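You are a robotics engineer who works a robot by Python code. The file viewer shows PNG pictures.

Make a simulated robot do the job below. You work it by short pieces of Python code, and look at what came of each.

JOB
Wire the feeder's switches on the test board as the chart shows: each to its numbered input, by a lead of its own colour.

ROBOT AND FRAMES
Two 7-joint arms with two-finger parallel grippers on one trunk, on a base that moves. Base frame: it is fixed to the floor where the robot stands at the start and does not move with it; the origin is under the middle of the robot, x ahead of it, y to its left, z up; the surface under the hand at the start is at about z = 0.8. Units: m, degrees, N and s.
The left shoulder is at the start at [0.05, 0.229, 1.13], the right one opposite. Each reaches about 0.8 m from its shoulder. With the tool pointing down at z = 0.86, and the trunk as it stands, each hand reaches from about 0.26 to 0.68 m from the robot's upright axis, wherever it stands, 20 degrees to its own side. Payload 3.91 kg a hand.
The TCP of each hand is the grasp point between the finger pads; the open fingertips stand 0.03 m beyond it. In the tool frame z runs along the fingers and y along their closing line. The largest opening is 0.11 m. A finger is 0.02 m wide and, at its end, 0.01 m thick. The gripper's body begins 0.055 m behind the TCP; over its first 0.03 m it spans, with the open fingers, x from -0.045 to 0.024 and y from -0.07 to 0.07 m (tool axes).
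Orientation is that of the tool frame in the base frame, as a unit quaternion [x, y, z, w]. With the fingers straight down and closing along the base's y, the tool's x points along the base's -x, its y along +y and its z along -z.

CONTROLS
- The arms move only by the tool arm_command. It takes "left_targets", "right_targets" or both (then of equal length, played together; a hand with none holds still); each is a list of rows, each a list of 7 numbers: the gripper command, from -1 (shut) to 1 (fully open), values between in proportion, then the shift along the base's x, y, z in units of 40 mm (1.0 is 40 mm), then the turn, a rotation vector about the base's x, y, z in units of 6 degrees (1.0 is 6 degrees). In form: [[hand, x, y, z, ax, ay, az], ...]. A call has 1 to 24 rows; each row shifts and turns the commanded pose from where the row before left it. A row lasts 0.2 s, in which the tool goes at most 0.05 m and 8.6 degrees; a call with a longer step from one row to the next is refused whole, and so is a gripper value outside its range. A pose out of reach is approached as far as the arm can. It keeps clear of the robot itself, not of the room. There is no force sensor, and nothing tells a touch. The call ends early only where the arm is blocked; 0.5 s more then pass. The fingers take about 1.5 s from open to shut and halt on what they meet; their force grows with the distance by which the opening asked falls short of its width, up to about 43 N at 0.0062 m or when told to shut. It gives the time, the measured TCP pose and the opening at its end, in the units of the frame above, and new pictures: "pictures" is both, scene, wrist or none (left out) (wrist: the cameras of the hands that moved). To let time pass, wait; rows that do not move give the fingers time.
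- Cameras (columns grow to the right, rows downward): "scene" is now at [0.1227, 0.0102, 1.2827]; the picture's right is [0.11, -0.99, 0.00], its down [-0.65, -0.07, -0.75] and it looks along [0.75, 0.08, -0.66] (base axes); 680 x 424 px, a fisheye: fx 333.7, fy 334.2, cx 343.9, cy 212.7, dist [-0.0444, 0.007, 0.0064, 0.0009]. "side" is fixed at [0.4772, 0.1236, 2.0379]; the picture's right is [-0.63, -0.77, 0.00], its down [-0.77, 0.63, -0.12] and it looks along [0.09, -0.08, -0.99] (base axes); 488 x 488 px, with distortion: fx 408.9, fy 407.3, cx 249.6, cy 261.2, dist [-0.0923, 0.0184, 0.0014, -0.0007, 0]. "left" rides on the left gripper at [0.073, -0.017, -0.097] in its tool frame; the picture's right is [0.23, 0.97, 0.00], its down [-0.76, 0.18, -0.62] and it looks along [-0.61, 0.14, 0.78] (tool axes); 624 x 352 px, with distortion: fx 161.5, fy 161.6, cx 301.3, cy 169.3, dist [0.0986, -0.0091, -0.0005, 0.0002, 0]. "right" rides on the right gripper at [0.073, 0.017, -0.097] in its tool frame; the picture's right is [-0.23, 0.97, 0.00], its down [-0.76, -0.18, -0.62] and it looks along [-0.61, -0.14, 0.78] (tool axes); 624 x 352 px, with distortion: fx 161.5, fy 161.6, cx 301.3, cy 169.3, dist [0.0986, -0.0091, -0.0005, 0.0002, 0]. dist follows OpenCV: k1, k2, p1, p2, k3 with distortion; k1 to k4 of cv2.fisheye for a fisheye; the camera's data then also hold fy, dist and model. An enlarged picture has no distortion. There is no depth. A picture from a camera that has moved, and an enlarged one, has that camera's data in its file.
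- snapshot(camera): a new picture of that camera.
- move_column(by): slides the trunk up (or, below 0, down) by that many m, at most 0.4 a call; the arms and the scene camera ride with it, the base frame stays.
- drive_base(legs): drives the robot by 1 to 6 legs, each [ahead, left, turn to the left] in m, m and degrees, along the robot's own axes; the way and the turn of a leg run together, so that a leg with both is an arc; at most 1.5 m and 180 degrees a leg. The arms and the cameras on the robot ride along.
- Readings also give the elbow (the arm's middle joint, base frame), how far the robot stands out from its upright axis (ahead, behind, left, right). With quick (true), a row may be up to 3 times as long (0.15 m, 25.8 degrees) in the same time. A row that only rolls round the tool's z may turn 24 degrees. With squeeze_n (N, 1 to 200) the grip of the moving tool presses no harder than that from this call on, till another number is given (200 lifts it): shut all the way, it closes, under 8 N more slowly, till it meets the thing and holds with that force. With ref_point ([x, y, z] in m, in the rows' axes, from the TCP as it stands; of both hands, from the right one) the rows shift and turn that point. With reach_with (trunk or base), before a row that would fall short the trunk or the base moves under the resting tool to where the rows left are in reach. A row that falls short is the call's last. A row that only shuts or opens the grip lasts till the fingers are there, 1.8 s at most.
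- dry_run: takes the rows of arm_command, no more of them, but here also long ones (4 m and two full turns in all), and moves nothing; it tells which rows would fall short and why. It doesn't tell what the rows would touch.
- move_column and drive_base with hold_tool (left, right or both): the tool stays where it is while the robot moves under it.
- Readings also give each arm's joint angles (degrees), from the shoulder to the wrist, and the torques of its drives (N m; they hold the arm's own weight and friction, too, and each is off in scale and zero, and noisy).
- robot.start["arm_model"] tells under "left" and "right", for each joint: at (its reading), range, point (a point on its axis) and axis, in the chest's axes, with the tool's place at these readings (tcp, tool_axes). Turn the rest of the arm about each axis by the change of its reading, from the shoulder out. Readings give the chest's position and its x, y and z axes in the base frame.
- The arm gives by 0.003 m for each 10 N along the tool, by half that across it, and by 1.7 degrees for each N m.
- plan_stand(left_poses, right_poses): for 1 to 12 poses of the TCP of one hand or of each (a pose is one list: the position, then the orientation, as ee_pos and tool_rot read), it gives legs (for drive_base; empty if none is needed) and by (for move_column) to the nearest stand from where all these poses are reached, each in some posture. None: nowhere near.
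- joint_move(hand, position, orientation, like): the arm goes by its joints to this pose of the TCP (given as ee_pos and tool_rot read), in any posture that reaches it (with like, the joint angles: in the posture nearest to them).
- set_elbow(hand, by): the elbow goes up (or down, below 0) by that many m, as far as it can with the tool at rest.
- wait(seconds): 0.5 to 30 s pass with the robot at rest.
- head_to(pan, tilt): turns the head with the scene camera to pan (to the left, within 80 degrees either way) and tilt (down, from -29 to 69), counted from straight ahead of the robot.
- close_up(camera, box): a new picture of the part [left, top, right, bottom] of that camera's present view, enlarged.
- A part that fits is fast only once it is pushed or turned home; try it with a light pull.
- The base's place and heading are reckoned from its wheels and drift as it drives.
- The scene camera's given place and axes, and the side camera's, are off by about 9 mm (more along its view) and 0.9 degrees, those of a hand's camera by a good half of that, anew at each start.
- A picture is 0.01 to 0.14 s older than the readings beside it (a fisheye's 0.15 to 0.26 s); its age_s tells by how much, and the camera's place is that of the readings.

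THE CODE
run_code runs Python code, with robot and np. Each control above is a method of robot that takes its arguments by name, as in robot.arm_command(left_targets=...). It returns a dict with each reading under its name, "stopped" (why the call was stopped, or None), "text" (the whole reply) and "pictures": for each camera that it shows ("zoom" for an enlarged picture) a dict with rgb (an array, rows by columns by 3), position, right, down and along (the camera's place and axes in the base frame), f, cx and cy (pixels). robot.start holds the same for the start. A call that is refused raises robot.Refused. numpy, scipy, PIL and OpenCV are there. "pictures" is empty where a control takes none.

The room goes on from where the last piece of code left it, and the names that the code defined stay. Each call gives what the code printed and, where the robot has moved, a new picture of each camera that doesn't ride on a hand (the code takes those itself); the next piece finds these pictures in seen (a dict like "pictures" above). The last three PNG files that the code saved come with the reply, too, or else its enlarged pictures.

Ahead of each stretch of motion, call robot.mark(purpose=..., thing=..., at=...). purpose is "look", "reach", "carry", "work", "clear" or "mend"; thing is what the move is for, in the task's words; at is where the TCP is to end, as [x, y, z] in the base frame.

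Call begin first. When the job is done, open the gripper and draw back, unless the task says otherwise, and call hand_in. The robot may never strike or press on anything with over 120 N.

Request:
begin()

```text
The code runs in /workdir/runs/start0.
clock: 0.0
left_ee_pos: [0.3603, 0.2099, 1.1863]
left_tool_rot: [0.0, 1.0, -0.001, -0.001]
left_gripper_width: 0.1102
left_joint angles: [118.9, 48.9, -77.8, 106.7, 120.6, -115.2, 67.1]
left_joint torques: [10.33, -2.09, 5.05, -2.27, 0.03, -0.09, 0.0]
left_elbow: [0.2378, 0.4488, 1.2378]
right_ee_pos: [0.3961, -0.1289, 1.1665]
right_tool_rot: [0.0, 1.0, 0.0, 0.0]
right_gripper_width: 0.1099
right_joint angles: [108.6, 32.9, -70.9, 99.2, -67.9, 115.2, -106.0]
right_joint torques: [11.87, -0.37, 3.57, -1.76, 0.06, 0.0, 0.02]
right_elbow: [0.3077, -0.38, 1.2232]
trunk travel left (down, up): [-0.35, 0.153]
robot x, y, heading: [0.0024, -0.0005, 0.0]
stands out: [0.441, 0.295, 0.516, 0.449]
chest position: [-0.0002, 0.0007, 1.1305]
chest axes: [[1.0, 0.0, 0.0], [0.0, 1.0, 0.0], [0.0, 0.0, 1.0]]
head pan, tilt: [6.3, 41.0]
at 0 s; pictures: scene, side
```

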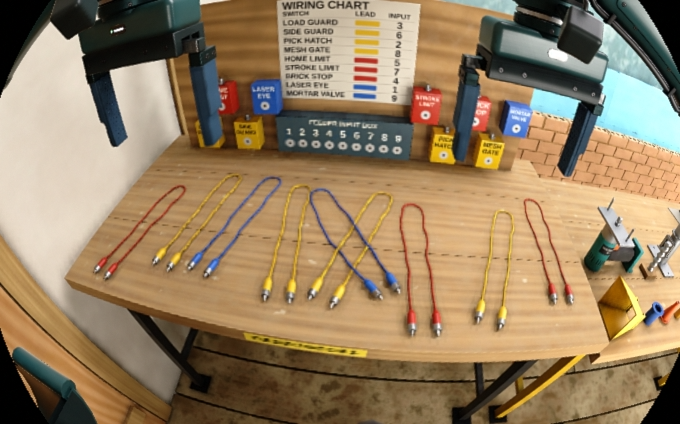

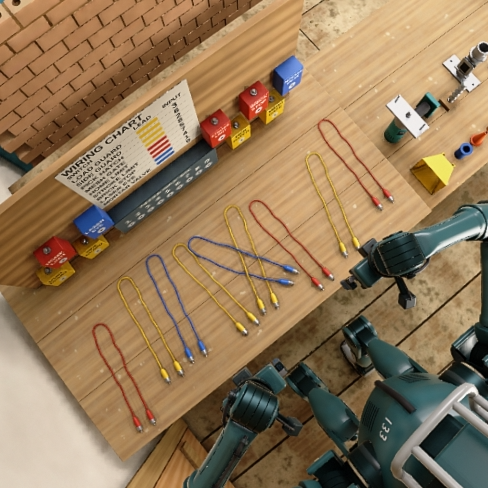

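```python
import json, cv2
from PIL import Image
print(robot.start.keys())
print({k:(v.keys()) for k,v in robot.start['pictures'].items()})
print(robot.start['arm_model'])
def save(p,name,s=1):
    im=Image.fromarray(np.asarray(p['rgb']).astype(np.uint8))
    if s!=1: im=im.resize((int(im.width*s),int(im.height*s)),Image.LANCZOS)
    im.save(name)
def meta(p): return {k:v for k,v in p.items() if k!='rgb'}
z1=robot.close_up(camera='scene',box=[265,0,435,115])['pictures']['zoom']; save(z1,'a.png')
z2=robot.close_up(camera='scene',box=[180,65,350,175])['pictures']['zoom']; save(z2,'b.png')
z3=robot.close_up(camera='scene',box=[380,70,550,180])['pictures']['zoom']; save(z3,'c.png')
print(meta(z1), z1['rgb'].shape)
```

```text
dict_keys(['stopped', 'text', 'clock', 'left_ee_pos', 'left_tool_rot', 'left_gripper_width', 'left_joint angles', 'left_joint torques', 'left_elbow', 'right_ee_pos', 'right_tool_rot', 'right_gripper_width', 'right_joint angles', 'right_joint torques', 'right_elbow', 'trunk travel left (down, up)', 'robot x, y, heading', 'stands out', 'chest position', 'chest axes', 'head pan, tilt', 'pictures', 'arm_model'])
{'scene': dict_keys(['position', 'right', 'down', 'along', 'f', 'cx', 'cy', 'fy', 'dist', 'model', 'age_s', 'rgb']), 'right': dict_keys(['position', 'right', 'down', 'along', 'f', 'cx', 'cy', 'fy', 'dist', 'model', 'age_s', 'rgb']), 'left': dict_keys(['position', 'right', 'down', 'along', 'f', 'cx', 'cy', 'fy', 'dist', 'model', 'age_s', 'rgb']), 'side': dict_keys(['position', 'right', 'down', 'along', 'f', 'cx', 'cy', 'fy', 'dist', 'model', 'age_s', 'rgb'])}
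{'left': {'at': [118.89, 48.85, -77.82, 106.7, 120.56, -115.17, 67.09], 'range': [[-66.0, 170.0], [-23.0, 147.0], [-147.0, 147.0], [2.0, 144.0], [-164.0, 164.0], [-115.0, 115.0], [-172.0, 172.0]], 'point': [[0.05, 0.1646, 0.0], [0.05, 0.229, 0.0], [0.1036, 0.299, 0.0296], [0.2394, 0.4496, 0.1094], [0.2876, 0.3804, 0.1595], [0.3598, 0.2106, 0.2464], [0.3598, 0.2105, 0.1914]], 'axis': [[0.0, -1.0, 0.0], [-0.4832, 0.0, 0.8755], [-0.5761, -0.753, -0.3179], [0.6114, -0.1388, -0.779], [-0.354, 0.8325, -0.4262], [-0.9203, -0.3913, 0.0002], [-0.0002, 0.001, 1.0]], 'slides': [False, False, False, False, False, False, False], 'tcp': [0.3598, 0.2104, 0.0564], 'tool_axes': [[-1.0, -0.0021, -0.0002], [-0.0021, 1.0, -0.001], [0.0002, -0.001, -1.0]]}, 'right': {'at': [108.65, 32.9, -70.89, 99.19, -67.87, 115.16, -106.02], 'range': [[-66.0, 170.0], [-23.0, 147.0], [-147.0, 147.0], [2.0, 144.0], [-164.0, 164.0], [-115.0, 115.0], [-172.0, 172.0]], 'point': [[0.05, -0.1646, 0.0], [0.05, -0.229, 0.0], [0.124, -0.2795, 0.025], [0.3042, -0.3815, 0.0927], [0.3451, -0.3062, 0.1404], [0.3961, -0.1287, 0.2271], [0.3961, -0.1287, 0.1721]], 'axis': [[0.0, -1.0, 0.0], [0.3198, 0.0, -0.9475], [0.7955, -0.5432, 0.2685], [-0.4706, -0.2748, 0.8384], [0.2497, 0.8699, 0.4253], [-0.9612, 0.2758, 0.0003], [-0.0002, 0.0002, -1.0]], 'slides': [False, False, False, False, False, False, False], 'tcp': [0.3961, -0.1287, 0.0371], 'tool_axes': [[-1.0, -0.0001, 0.0002], [-0.0001, 1.0, 0.0002], [-0.0002, 0.0002, -1.0]]}}
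{'position': array([0.1227, 0.0102, 1.2827]), 'right': array([ 0.1095, -0.994 ,  0.    ]), 'down': array([-0.6526, -0.0719, -0.7543]), 'along': array([ 0.7498,  0.0826, -0.6565]), 'f': 1087.9, 'cx': 313.9, 'cy': 930.7, 'age_s': 0.191} (680, 680, 3)
at 0 s; pictures: a.png, b.png, c.png
```

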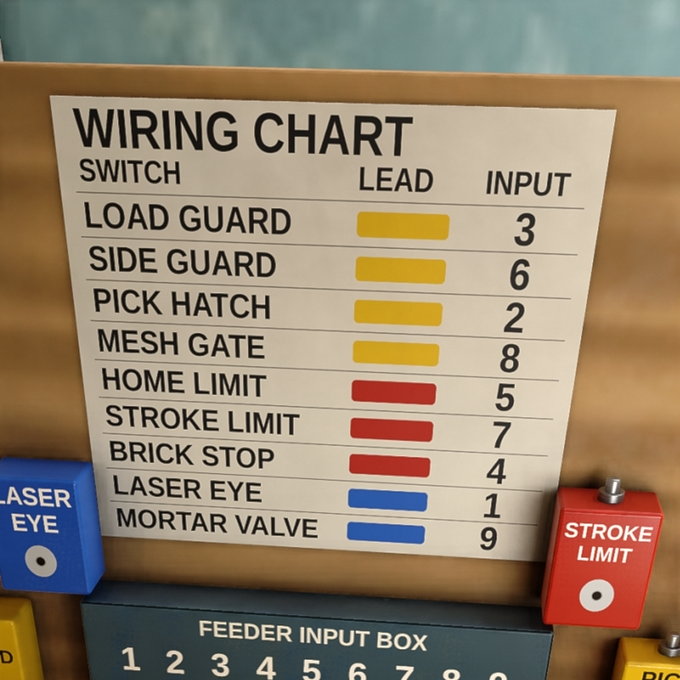

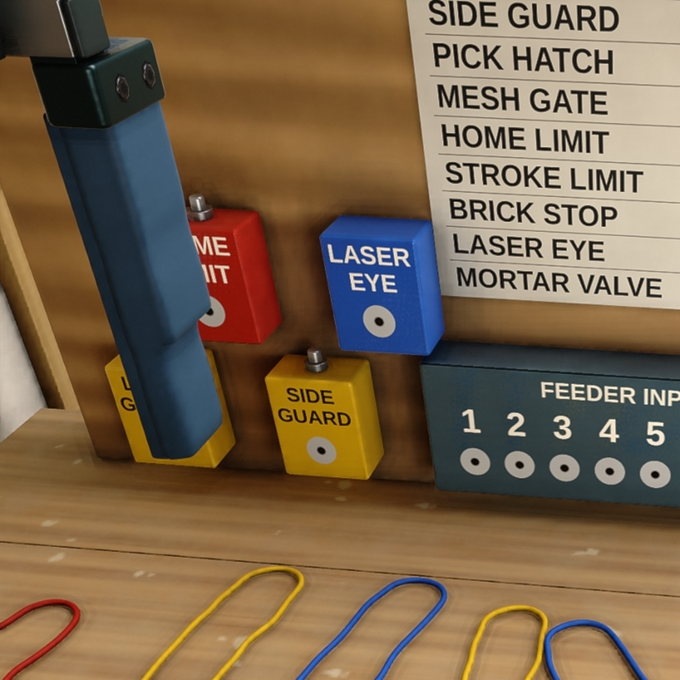

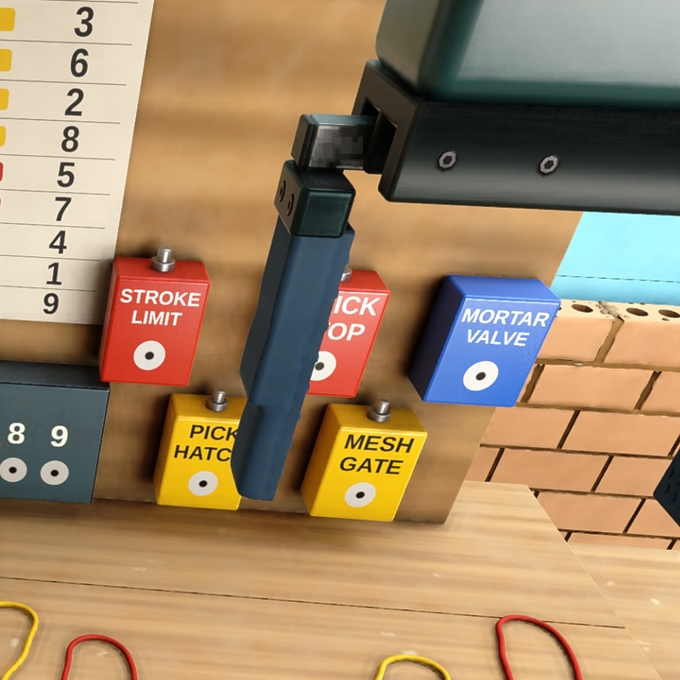

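```python
z1=robot.close_up(camera='scene',box=[250,240,370,320])['pictures']['zoom']; save(z1,'a.png')
z2=robot.close_up(camera='scene',box=[350,260,450,345])['pictures']['zoom']; save(z2,'b.png')
z3=robot.close_up(camera='scene',box=[260,170,430,310])['pictures']['zoom']; save(z3,'c.png')
for k,v in robot.start['pictures'].items(): print(k,meta(v))
```

```text
scene {'position': array([0.1227, 0.0102, 1.2827]), 'right': array([ 0.1095, -0.994 ,  0.    ]), 'down': array([-0.6526, -0.0719, -0.7543]), 'along': array([ 0.7498,  0.0826, -0.6565]), 'f': 333.7, 'cx': 343.9, 'cy': 212.7, 'fy': 334.2, 'dist': array([-0.0444,  0.007 ,  0.0064,  0.0009]), 'model': 'fisheye', 'age_s': 0.191}
right {'position': array([ 0.3229, -0.1124,  1.263 ]), 'right': array([ 0.2271,  0.9739, -0.0016]), 'down': array([ 0.7611, -0.1764,  0.6241]), 'along': array([ 0.6076, -0.143 , -0.7813]), 'f': 161.5, 'cx': 301.3, 'cy': 169.3, 'fy': 161.6, 'dist': array([ 0.0986, -0.0091, -0.0005,  0.0002,  0.    ]), 'model': 'radial', 'age_s': 0.038}
left {'position': array([0.2847, 0.1937, 1.2843]), 'right': array([-2.296e-01,  9.733e-01,  8.000e-04]), 'down': array([0.7612, 0.1791, 0.6234]), 'along': array([ 0.6066,  0.1438, -0.782 ]), 'f': 161.5, 'cx': 301.3, 'cy': 169.3, 'fy': 161.6, 'dist': array([ 0.0986, -0.0091, -0.0005,  0.0002,  0.    ]), 'model': 'radial', 'age_s': 0.027}
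side {'position': array([0.4772, 0.1236, 2.0379]), 'right': array([-0.6331, -0.774 ,  0.    ]), 'down': array([-0.7683,  0.6284, -0.1218]), 'along': array([ 0.0943, -0.0771, -0.9926]), 'f': 408.9, 'cx': 249.6, 'cy': 261.2, 'fy': 407.3, 'dist': array([-0.0923,  0.0184,  0.0014, -0.0007,  0.    ]), 'model': 'radial', 'age_s': 0.019}
at 0 s; pictures: a.png, b.png, c.png
```

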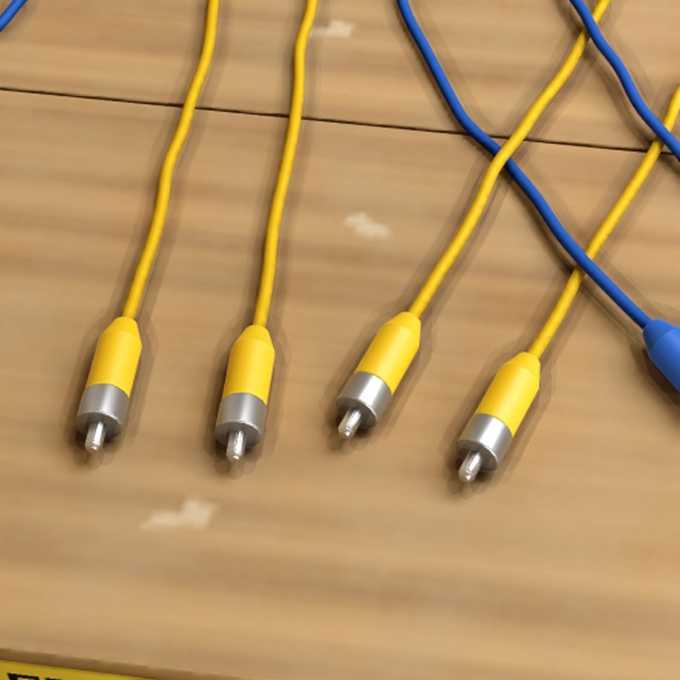

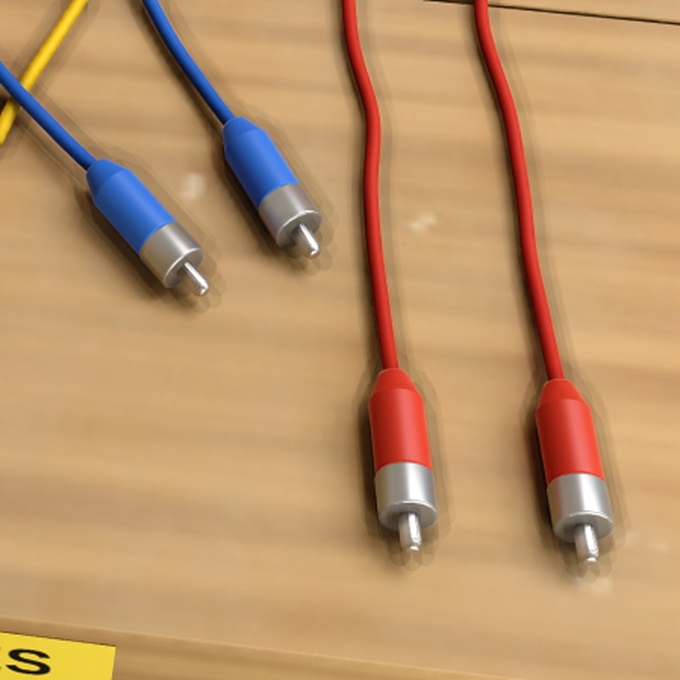

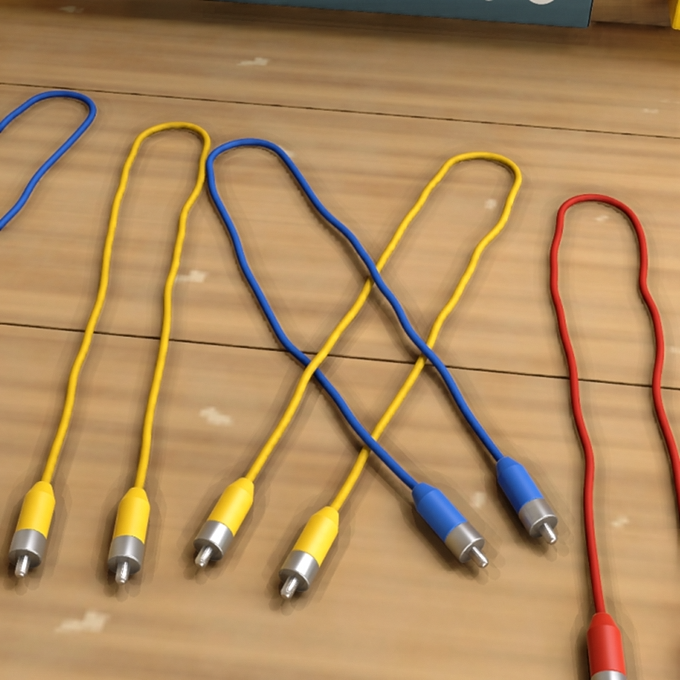

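```python
save(robot.start['pictures']['left'],'a.png',2)
save(robot.start['pictures']['right'],'b.png',2)
z3=robot.close_up(camera='side',box=[160,180,350,370])['pictures']['zoom']; save(z3,'c.png')
```

```text
at 0 s; pictures: a.png, b.png, c.png
```

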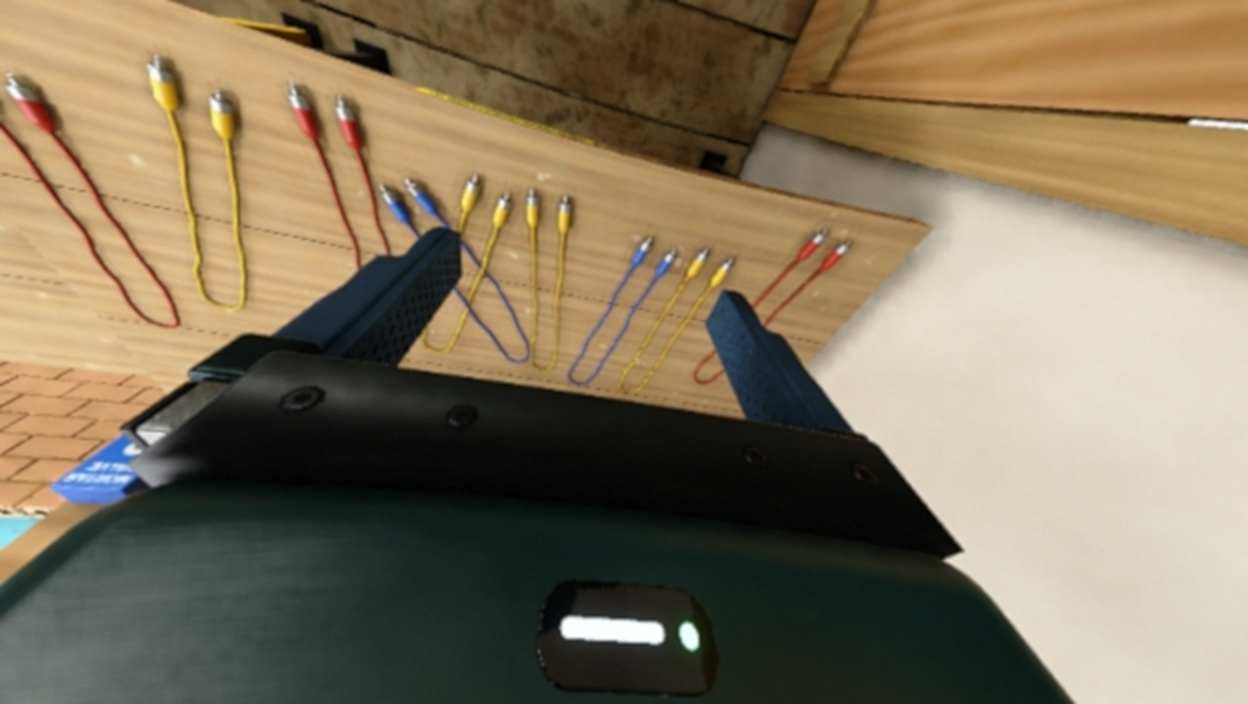

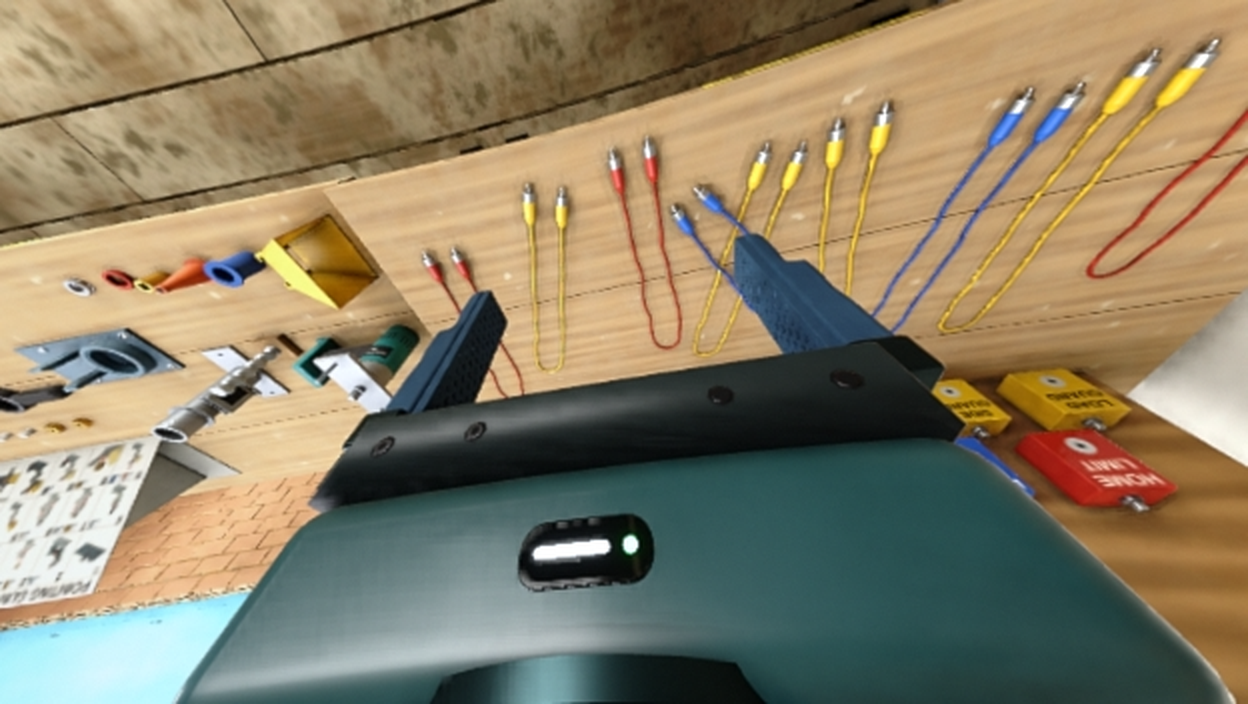

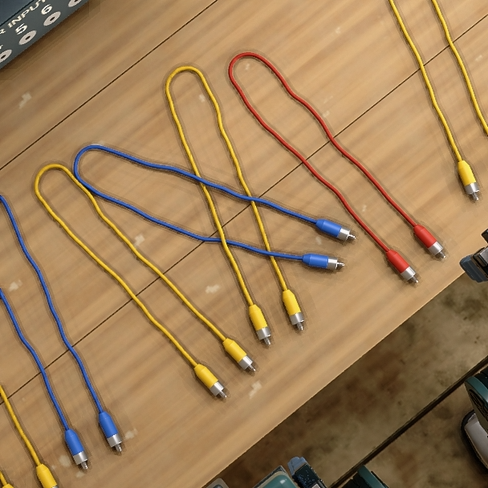

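```python
def zoom(cam,box): 
    return robot.close_up(camera=cam,box=[int(b) for b in box])['pictures']['zoom']
Z={}
Z['lab']=zoom('scene',[235,300,385,380]); save(Z['lab'],'a.png')
Z['box']=zoom('scene',[270,100,420,175]); save(Z['box'],'b.png')
Z['sbox']=zoom('side',[100,130,230,250]); save(Z['sbox'],'c.png',1.5)
print(meta(Z['box']),meta(Z['sbox']))
```

```text
{'position': array([0.1227, 0.0102, 1.2827]), 'right': array([ 0.1095, -0.994 ,  0.    ]), 'down': array([-0.6526, -0.0719, -0.7543]), 'along': array([ 0.7498,  0.0826, -0.6565]), 'f': 1417.2, 'cx': 334.8, 'cy': 675.4, 'age_s': 0.191} {'position': array([0.4772, 0.1236, 2.0379]), 'right': array([-0.6331, -0.774 ,  0.    ]), 'down': array([-0.7683,  0.6284, -0.1218]), 'along': array([ 0.0943, -0.0771, -0.9926]), 'f': 1497.1, 'cx': 559.7, 'cy': 511.5, 'age_s': 0.019}
at 0 s; pictures: a.png, b.png, c.png
```

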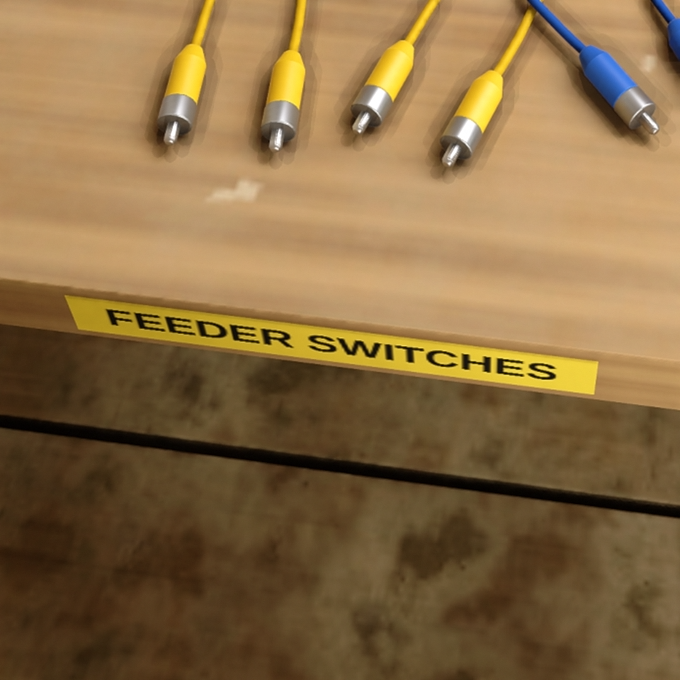

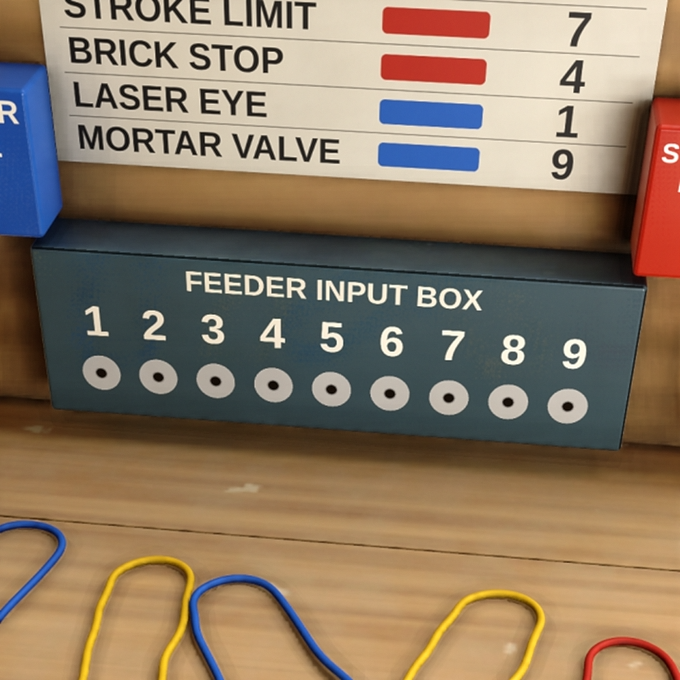

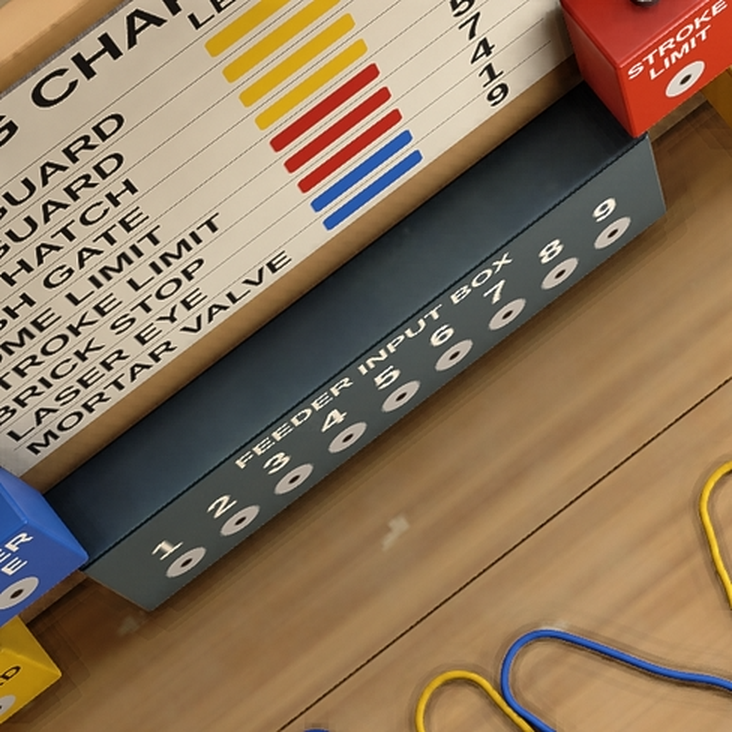

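```python
from scipy.spatial.transform import Rotation as Rot
from scipy.optimize import least_squares
def camR(p):
    R=np.array([p['right'],p['down'],p['along']],float).T
    U,_,Vt=np.linalg.svd(R); return U@Vt
def K(p): return np.array([[p['f'],0,p['cx']],[0,p.get('fy',p['f']),p['cy']],[0,0,1.]])
def norm_xy(p,uv):
    uv=np.array(uv,float).reshape(-1,1,2)
    m=p.get('model')
    if m=='fisheye': n=cv2.fisheye.undistortPoints(uv,K(p),np.array(p['dist'],float))
    elif m=='radial': n=cv2.undistortPointsIter(uv,K(p),np.array(p['dist'],float),None,None,(3,100,1e-10))
    else: n=(uv-[p['cx'],p['cy']])/p['f']
    return n.reshape(-1,2)
def ray(p,uv):
    n=norm_xy(p,uv)[0]; d=camR(p)@np.array([n[0],n[1],1.]); return np.array(p['position'],float),d/np.linalg.norm(d)
def proj(p,P):
    P=np.array(P,float).reshape(-1,3); c=(P-np.array(p['position']))@camR(p)
    m=p.get('model')
    if m=='fisheye': uv=cv2.fisheye.projectPoints(c.reshape(-1,1,3),np.zeros(3),np.zeros(3),K(p),np.array(p['dist'],float))[0]
    elif m=='radial': uv=cv2.projectPoints(c,np.zeros(3),np.zeros(3),K(p),np.array(p['dist'],float))[0]
    else: uv=c[:,:2]/c[:,2:]*p['f']+[p['cx'],p['cy']]
    return uv.reshape(-1,2)
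def tri(rays):
    A=np.zeros((3,3));b=np.zeros(3)
    for o,d in rays:
        M=np.eye(3)-np.outer(d,d);A+=M;b+=M@o
    P=np.linalg.solve(A,b)
    return P,[np.linalg.norm(np.cross(P-o,d)) for o,d in rays]
def onz(p,uv,z):
    o,d=ray(p,uv); return o+d*(z-o[2])/d[2]
np.set_printoptions(precision=4,suppress=True,linewidth=160)
a=[(101,373),(158,377),(215,381),(273,385),(331,389),(390,393),(448,398),(508,402),(568,406)]
b=[(186,561),(239,520),(293,479),(347,438),(400,396),(453,355),(506,314),(559,273),(612,233)]
for u,v in zip(a,b):
    print(tri([ray(Z['box'],u),ray(Z['sbox'],np.array(v)/1.5)]))
Z['sL']=zoom('side',[25,195,125,295]); save(Z['sL'],'a.png',1.5)
Z['sR']=zoom('side',[195,45,315,165]); save(Z['sR'],'b.png',1.5)
```

```text
(array([0.9016, 0.239 , 0.8405]), [np.float64(0.005239503563588371), np.float64(0.00523950356358839)])
(array([0.9019, 0.2028, 0.8397]), [np.float64(0.005069829522145801), np.float64(0.005069829522145749)])
(array([0.9016, 0.1663, 0.8393]), [np.float64(0.005253977772080896), np.float64(0.005253977772080787)])
(array([0.9014, 0.1295, 0.8388]), [np.float64(0.005335695217702208), np.float64(0.005335695217702166)])
(array([0.9021, 0.0928, 0.8379]), [np.float64(0.005653915386117818), np.float64(0.0056539153861177764)])
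(array([0.9024, 0.0559, 0.8373]), [np.float64(0.005648456801650562), np.float64(0.005648456801650537)])
(array([0.9028, 0.0193, 0.8359]), [np.float64(0.006176027717888912), np.float64(0.006176027717888906)])
(array([ 0.903 , -0.0179,  0.8352]), [np.float64(0.006260546924376617), np.float64(0.0062605469243765845)])
(array([ 0.9027, -0.0549,  0.835 ]), [np.float64(0.006366954645339313), np.float64(0.006366954645339322)])
at 0 s; pictures: a.png, b.png
```

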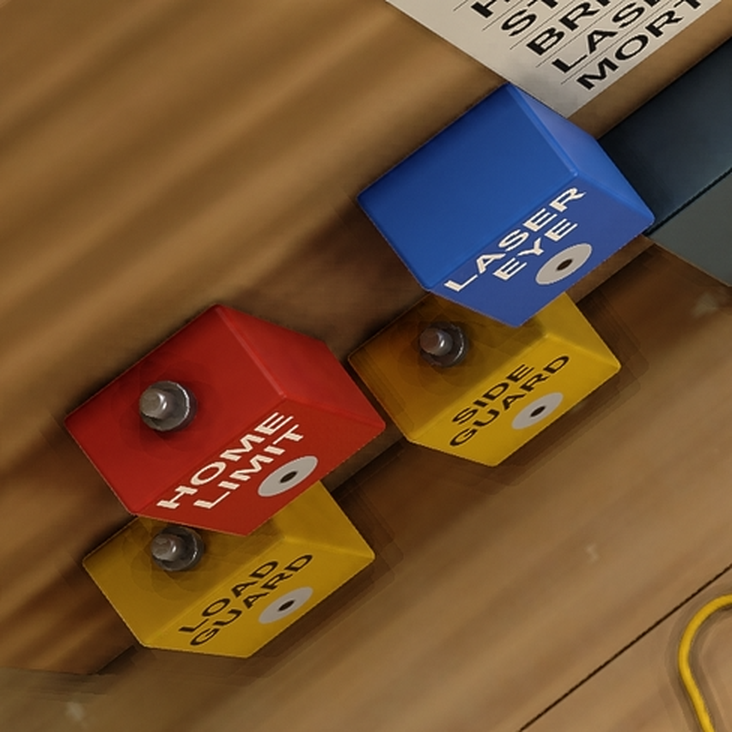

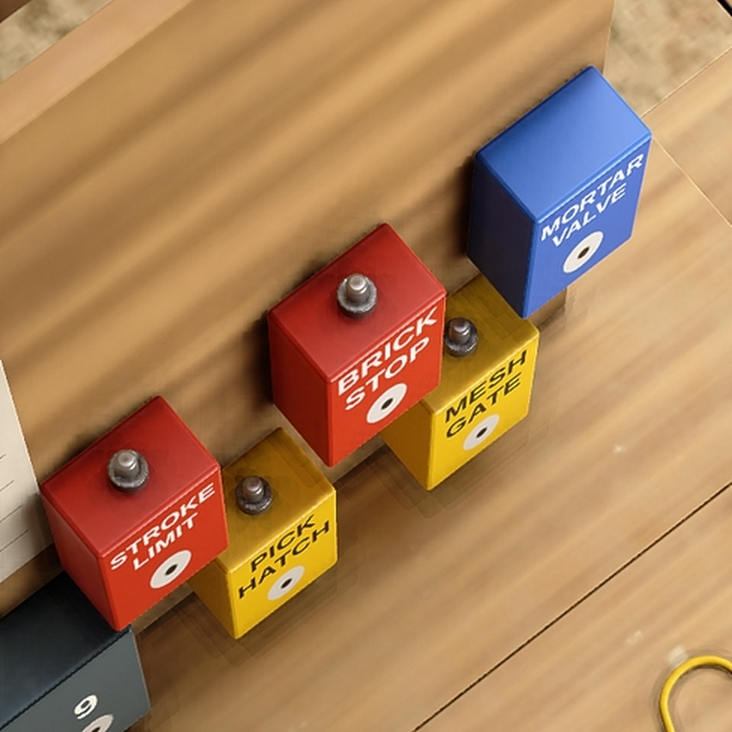

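```python
Z['srob']=zoom('side',[200,200,488,488]); save(Z['srob'],'a.png',2)
save(robot.start['pictures']['scene'],'b.png',2)
save(robot.start['pictures']['side'],'c.png',2.5)
```

```text
at 0 s; pictures: a.png, b.png, c.png
```

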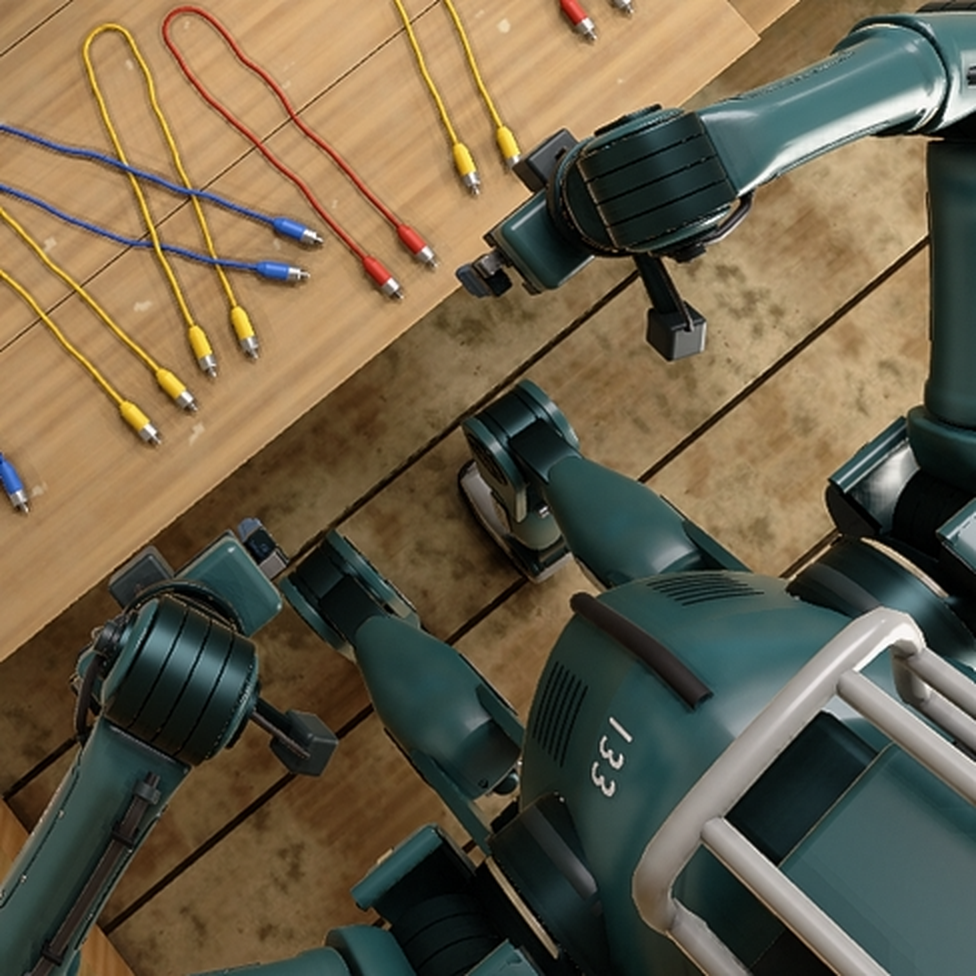

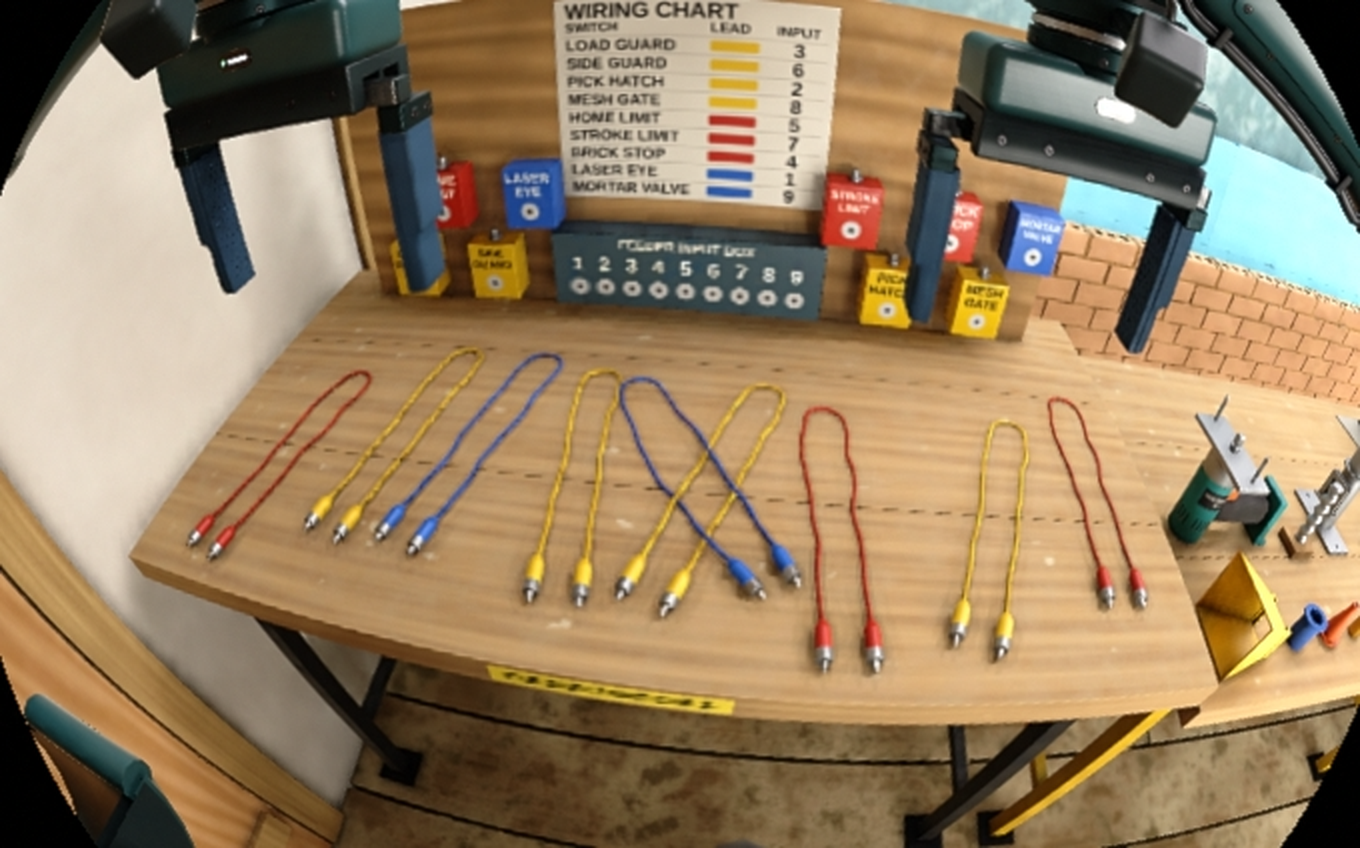

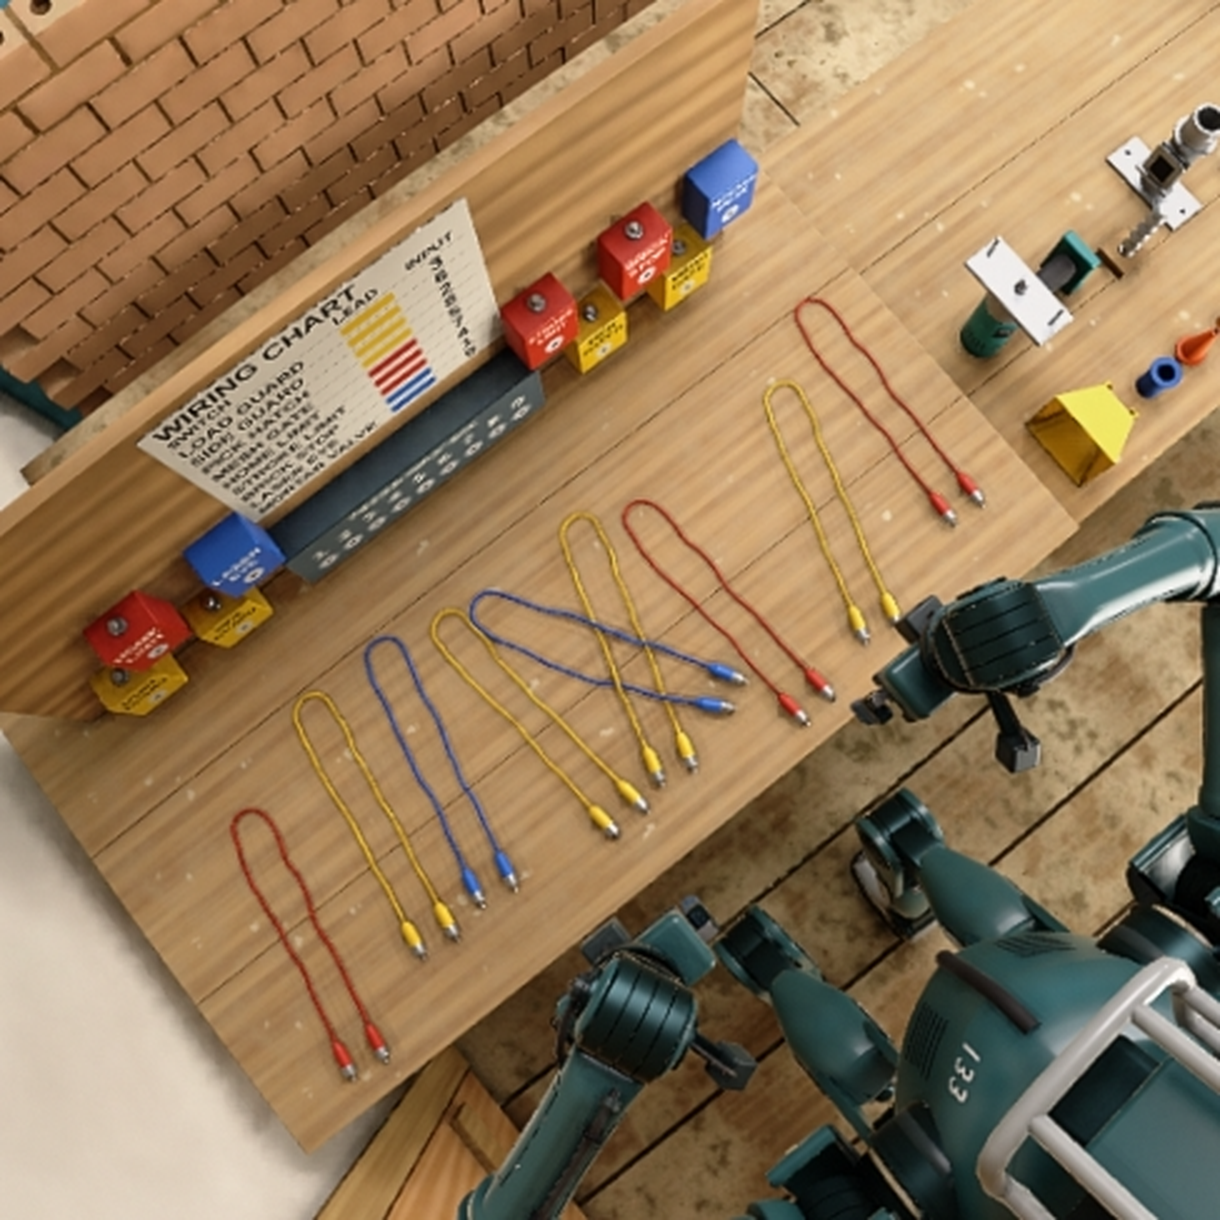

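```python
S0=robot.start['pictures']
def T2(sc,sd): return tri([ray(S0['scene'],np.array(sc)/2-0.25),ray(S0['side'],np.array(sd)/2.5-0.3)])
print('FL corner',T2((131,557),(305,1152)))
print('FR corner',T2((1218,685),(1077,524)))
print('BL corner',T2((360,270),(0,730)))
print('board BL',T2((382,293),(90,722)))
tips={'R1a':((191,546),(351,1080)),'R1b':((211,559),(387,1061)),'Y1a':((307,529),(423,957)),'Y1b':((336,543),(456,940)),
'B1a':((377,541),(482,908)),'B1b':((409,555),(517,891)),'Y2a':((529,603),(618,838)),'Y2b':((579,606),(647,812)),
'Y3a':((619,598),(661,785)),'Y3b':((663,617),(693,772)),'B2a':((764,599),(735,709)),'B2b':((799,586),(749,682)),
'R2a':((826,671),(809,724)),'R2b':((878,673),(834,700)),'Y4a':((956,648),(867,641)),'Y4b':((998,661),(898,629)),'R3a':((1110,608),(954,525)),'R3b':((1144,609),(982,503))}
for k,(a,b) in tips.items(): print(k,T2(a,b))
zb=robot.close_up(camera='scene',box=[180,65,350,175])['pictures']['zoom']; zc=robot.close_up(camera='scene',box=[380,70,550,180])['pictures']['zoom']
Z['zb']=zb;Z['zc']=zc
sw={'HOME':(zb,(210,312),Z['sL'],(288,476)),'LASER':(zb,(379,321),Z['sL'],(564,264)),'SIDE':(zb,(320,451),Z['sL'],(538,411)),
'STROKE':(zc,(149,356),Z['sR'],(170,570)),'BRICK':(zc,(319,366),Z['sR'],(386,403)),'MORTAR':(zc,(480,376),Z['sR'],(583,253)),'PICK':(zc,(203,484),Z['sR'],(286,583)),'MESH':(zc,(360,495),Z['sR'],(481,432))}
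for k,(p,a,q,b) in sw.items(): print(k,tri([ray(p,a),ray(q,np.array(b)/1.5)]))
print('LOAD',onz(Z['sL'],np.array((286,605))/1.5,0.842))
for n,uv in {'wallfloor1':(335,845),'wallfloor2':(388,690),'legL':(400,770),'legR':(922,832)}.items(): print(n,onz(S0['scene'],np.array(uv)/2,0))
for z in (0.4,0.5,0.6): print('knee',z,onz(Z['srob'],np.array((490,400))/2,z),onz(Z['srob'],np.array((305,560))/2,z))
for z in (0.8,0.9,1.0,1.1,1.2): print('chest',z,onz(Z['srob'],np.array((560,640))/2,z))
```

```text
FL corner (array([0.3705, 0.6998, 0.7981]), [np.float64(0.0028555938111795953), np.float64(0.0028555938111794743)])
FR corner (array([ 0.3638, -0.5325,  0.7616]), [np.float64(0.009811385558823086), np.float64(0.009811385558823023)])
BL corner (array([1.0113, 0.6867, 0.81  ]), [np.float64(0.001220783566256667), np.float64(0.001220783566256962)])
board BL (array([0.9459, 0.5977, 0.8016]), [np.float64(0.004377293468759418), np.float64(0.004377293468759204)])
R1a (array([0.4046, 0.5998, 0.8053]), [np.float64(0.001039243242215572), np.float64(0.001039243242215549)])
R1b (array([0.3946, 0.5522, 0.8082]), [np.float64(0.0022431881132788252), np.float64(0.0022431881132788777)])
Y1a (array([0.4622, 0.4449, 0.8063]), [np.float64(0.0034841811456383554), np.float64(0.0034841811456384126)])
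Y1b (array([0.4535, 0.4023, 0.8034]), [np.float64(0.003035407157417655), np.float64(0.0030354071574175555)])
B1a (array([0.4636, 0.3544, 0.8054]), [np.float64(0.002986623822820657), np.float64(0.002986623822820668)])
B1b (array([0.4526, 0.3101, 0.8074]), [np.float64(0.003973517583708922), np.float64(0.003973517583709029)])
Y2a (array([0.4252, 0.1792, 0.8008]), [np.float64(0.004884502657875013), np.float64(0.004884502657874921)])
Y2b (array([0.4275, 0.1332, 0.8033]), [np.float64(0.005304276637076358), np.float64(0.005304276637076283)])
Y3a (array([0.4419, 0.1002, 0.8014]), [np.float64(0.005711585519686083), np.float64(0.005711585519686068)])
Y3b (array([0.4297, 0.0602, 0.7968]), [np.float64(0.0055934182779787), np.float64(0.005593418277978741)])
B2a (array([ 0.4569, -0.0266,  0.797 ]), [np.float64(0.006932735849691167), np.float64(0.006932735849691102)])
B2b (array([ 0.4717, -0.059 ,  0.7996]), [np.float64(0.008652647686054126), np.float64(0.008652647686054053)])
R2a (array([ 0.3864, -0.0828,  0.7982]), [np.float64(0.00859560767297421), np.float64(0.008595607672974185)])
R2b (array([ 0.3894, -0.1281,  0.7906]), [np.float64(0.007617892196215998), np.float64(0.007617892196215888)])
Y4a (array([ 0.4199, -0.2083,  0.7817]), [np.float64(0.009652798313408716), np.float64(0.009652798313408713)])
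Y4b (array([ 0.407 , -0.2503,  0.7779]), [np.float64(0.009285848929949166), np.float64(0.009285848929949247)])
R3a (array([ 0.4636, -0.3964,  0.7773]), [np.float64(0.009255842471815764), np.float64(0.00925584247181575)])
R3b (array([ 0.4627, -0.4464,  0.7734]), [np.float64(0.009347380405483016), np.float64(0.009347380405482638)])
HOME (array([0.9023, 0.4322, 0.954 ]), [np.float64(0.002515451410824985), np.float64(0.002515451410824878)])
LASER (array([0.9018, 0.3009, 0.9532]), [np.float64(0.0033369720005250905), np.float64(0.003336972000524978)])
SIDE (array([0.9001, 0.3666, 0.8435]), [np.float64(0.004766799241681478), np.float64(0.004766799241681743)])
STROKE (array([ 0.9042, -0.1177,  0.9448]), [np.float64(0.005796524689981988), np.float64(0.005796524689982022)])
BRICK (array([ 0.9056, -0.2527,  0.9425]), [np.float64(0.00681692183695513), np.float64(0.006816921836955127)])
MORTAR (array([ 0.906 , -0.3778,  0.9403]), [np.float64(0.0076910655810331), np.float64(0.007691065581033108)])
PICK (array([ 0.9039, -0.185 ,  0.8313]), [np.float64(0.007531050228191469), np.float64(0.007531050228191535)])
MESH (array([ 0.9053, -0.3203,  0.8283]), [np.float64(0.008389593149530862), np.float64(0.00838959314953102)])
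LOAD [0.9033 0.4947 0.842 ]
wallfloor1 [0.2324 0.737  0.    ]
wallfloor2 [0.6242 0.7368 0.    ]
legL [0.4449 0.6446 0.    ]
legR [ 0.4419 -0.4129  0.    ]
knee 0.4 [ 0.1886 -0.161   0.4   ] [0.1858 0.1404 0.4   ]
knee 0.5 [ 0.2063 -0.1436  0.5   ] [0.2035 0.1394 0.5   ]
knee 0.6 [ 0.2239 -0.1262  0.6   ] [0.2213 0.1384 0.6   ]
chest 0.8 [0.0545 0.0016 0.8   ]
chest 0.9 [0.0886 0.0115 0.9   ]
chest 1.0 [0.1228 0.0213 1.    ]
chest 1.1 [0.1569 0.0312 1.1   ]
chest 1.2 [0.1911 0.041  1.2   ]
at 0 s; pictures: 015_zoom.png, 016_zoom.png
```

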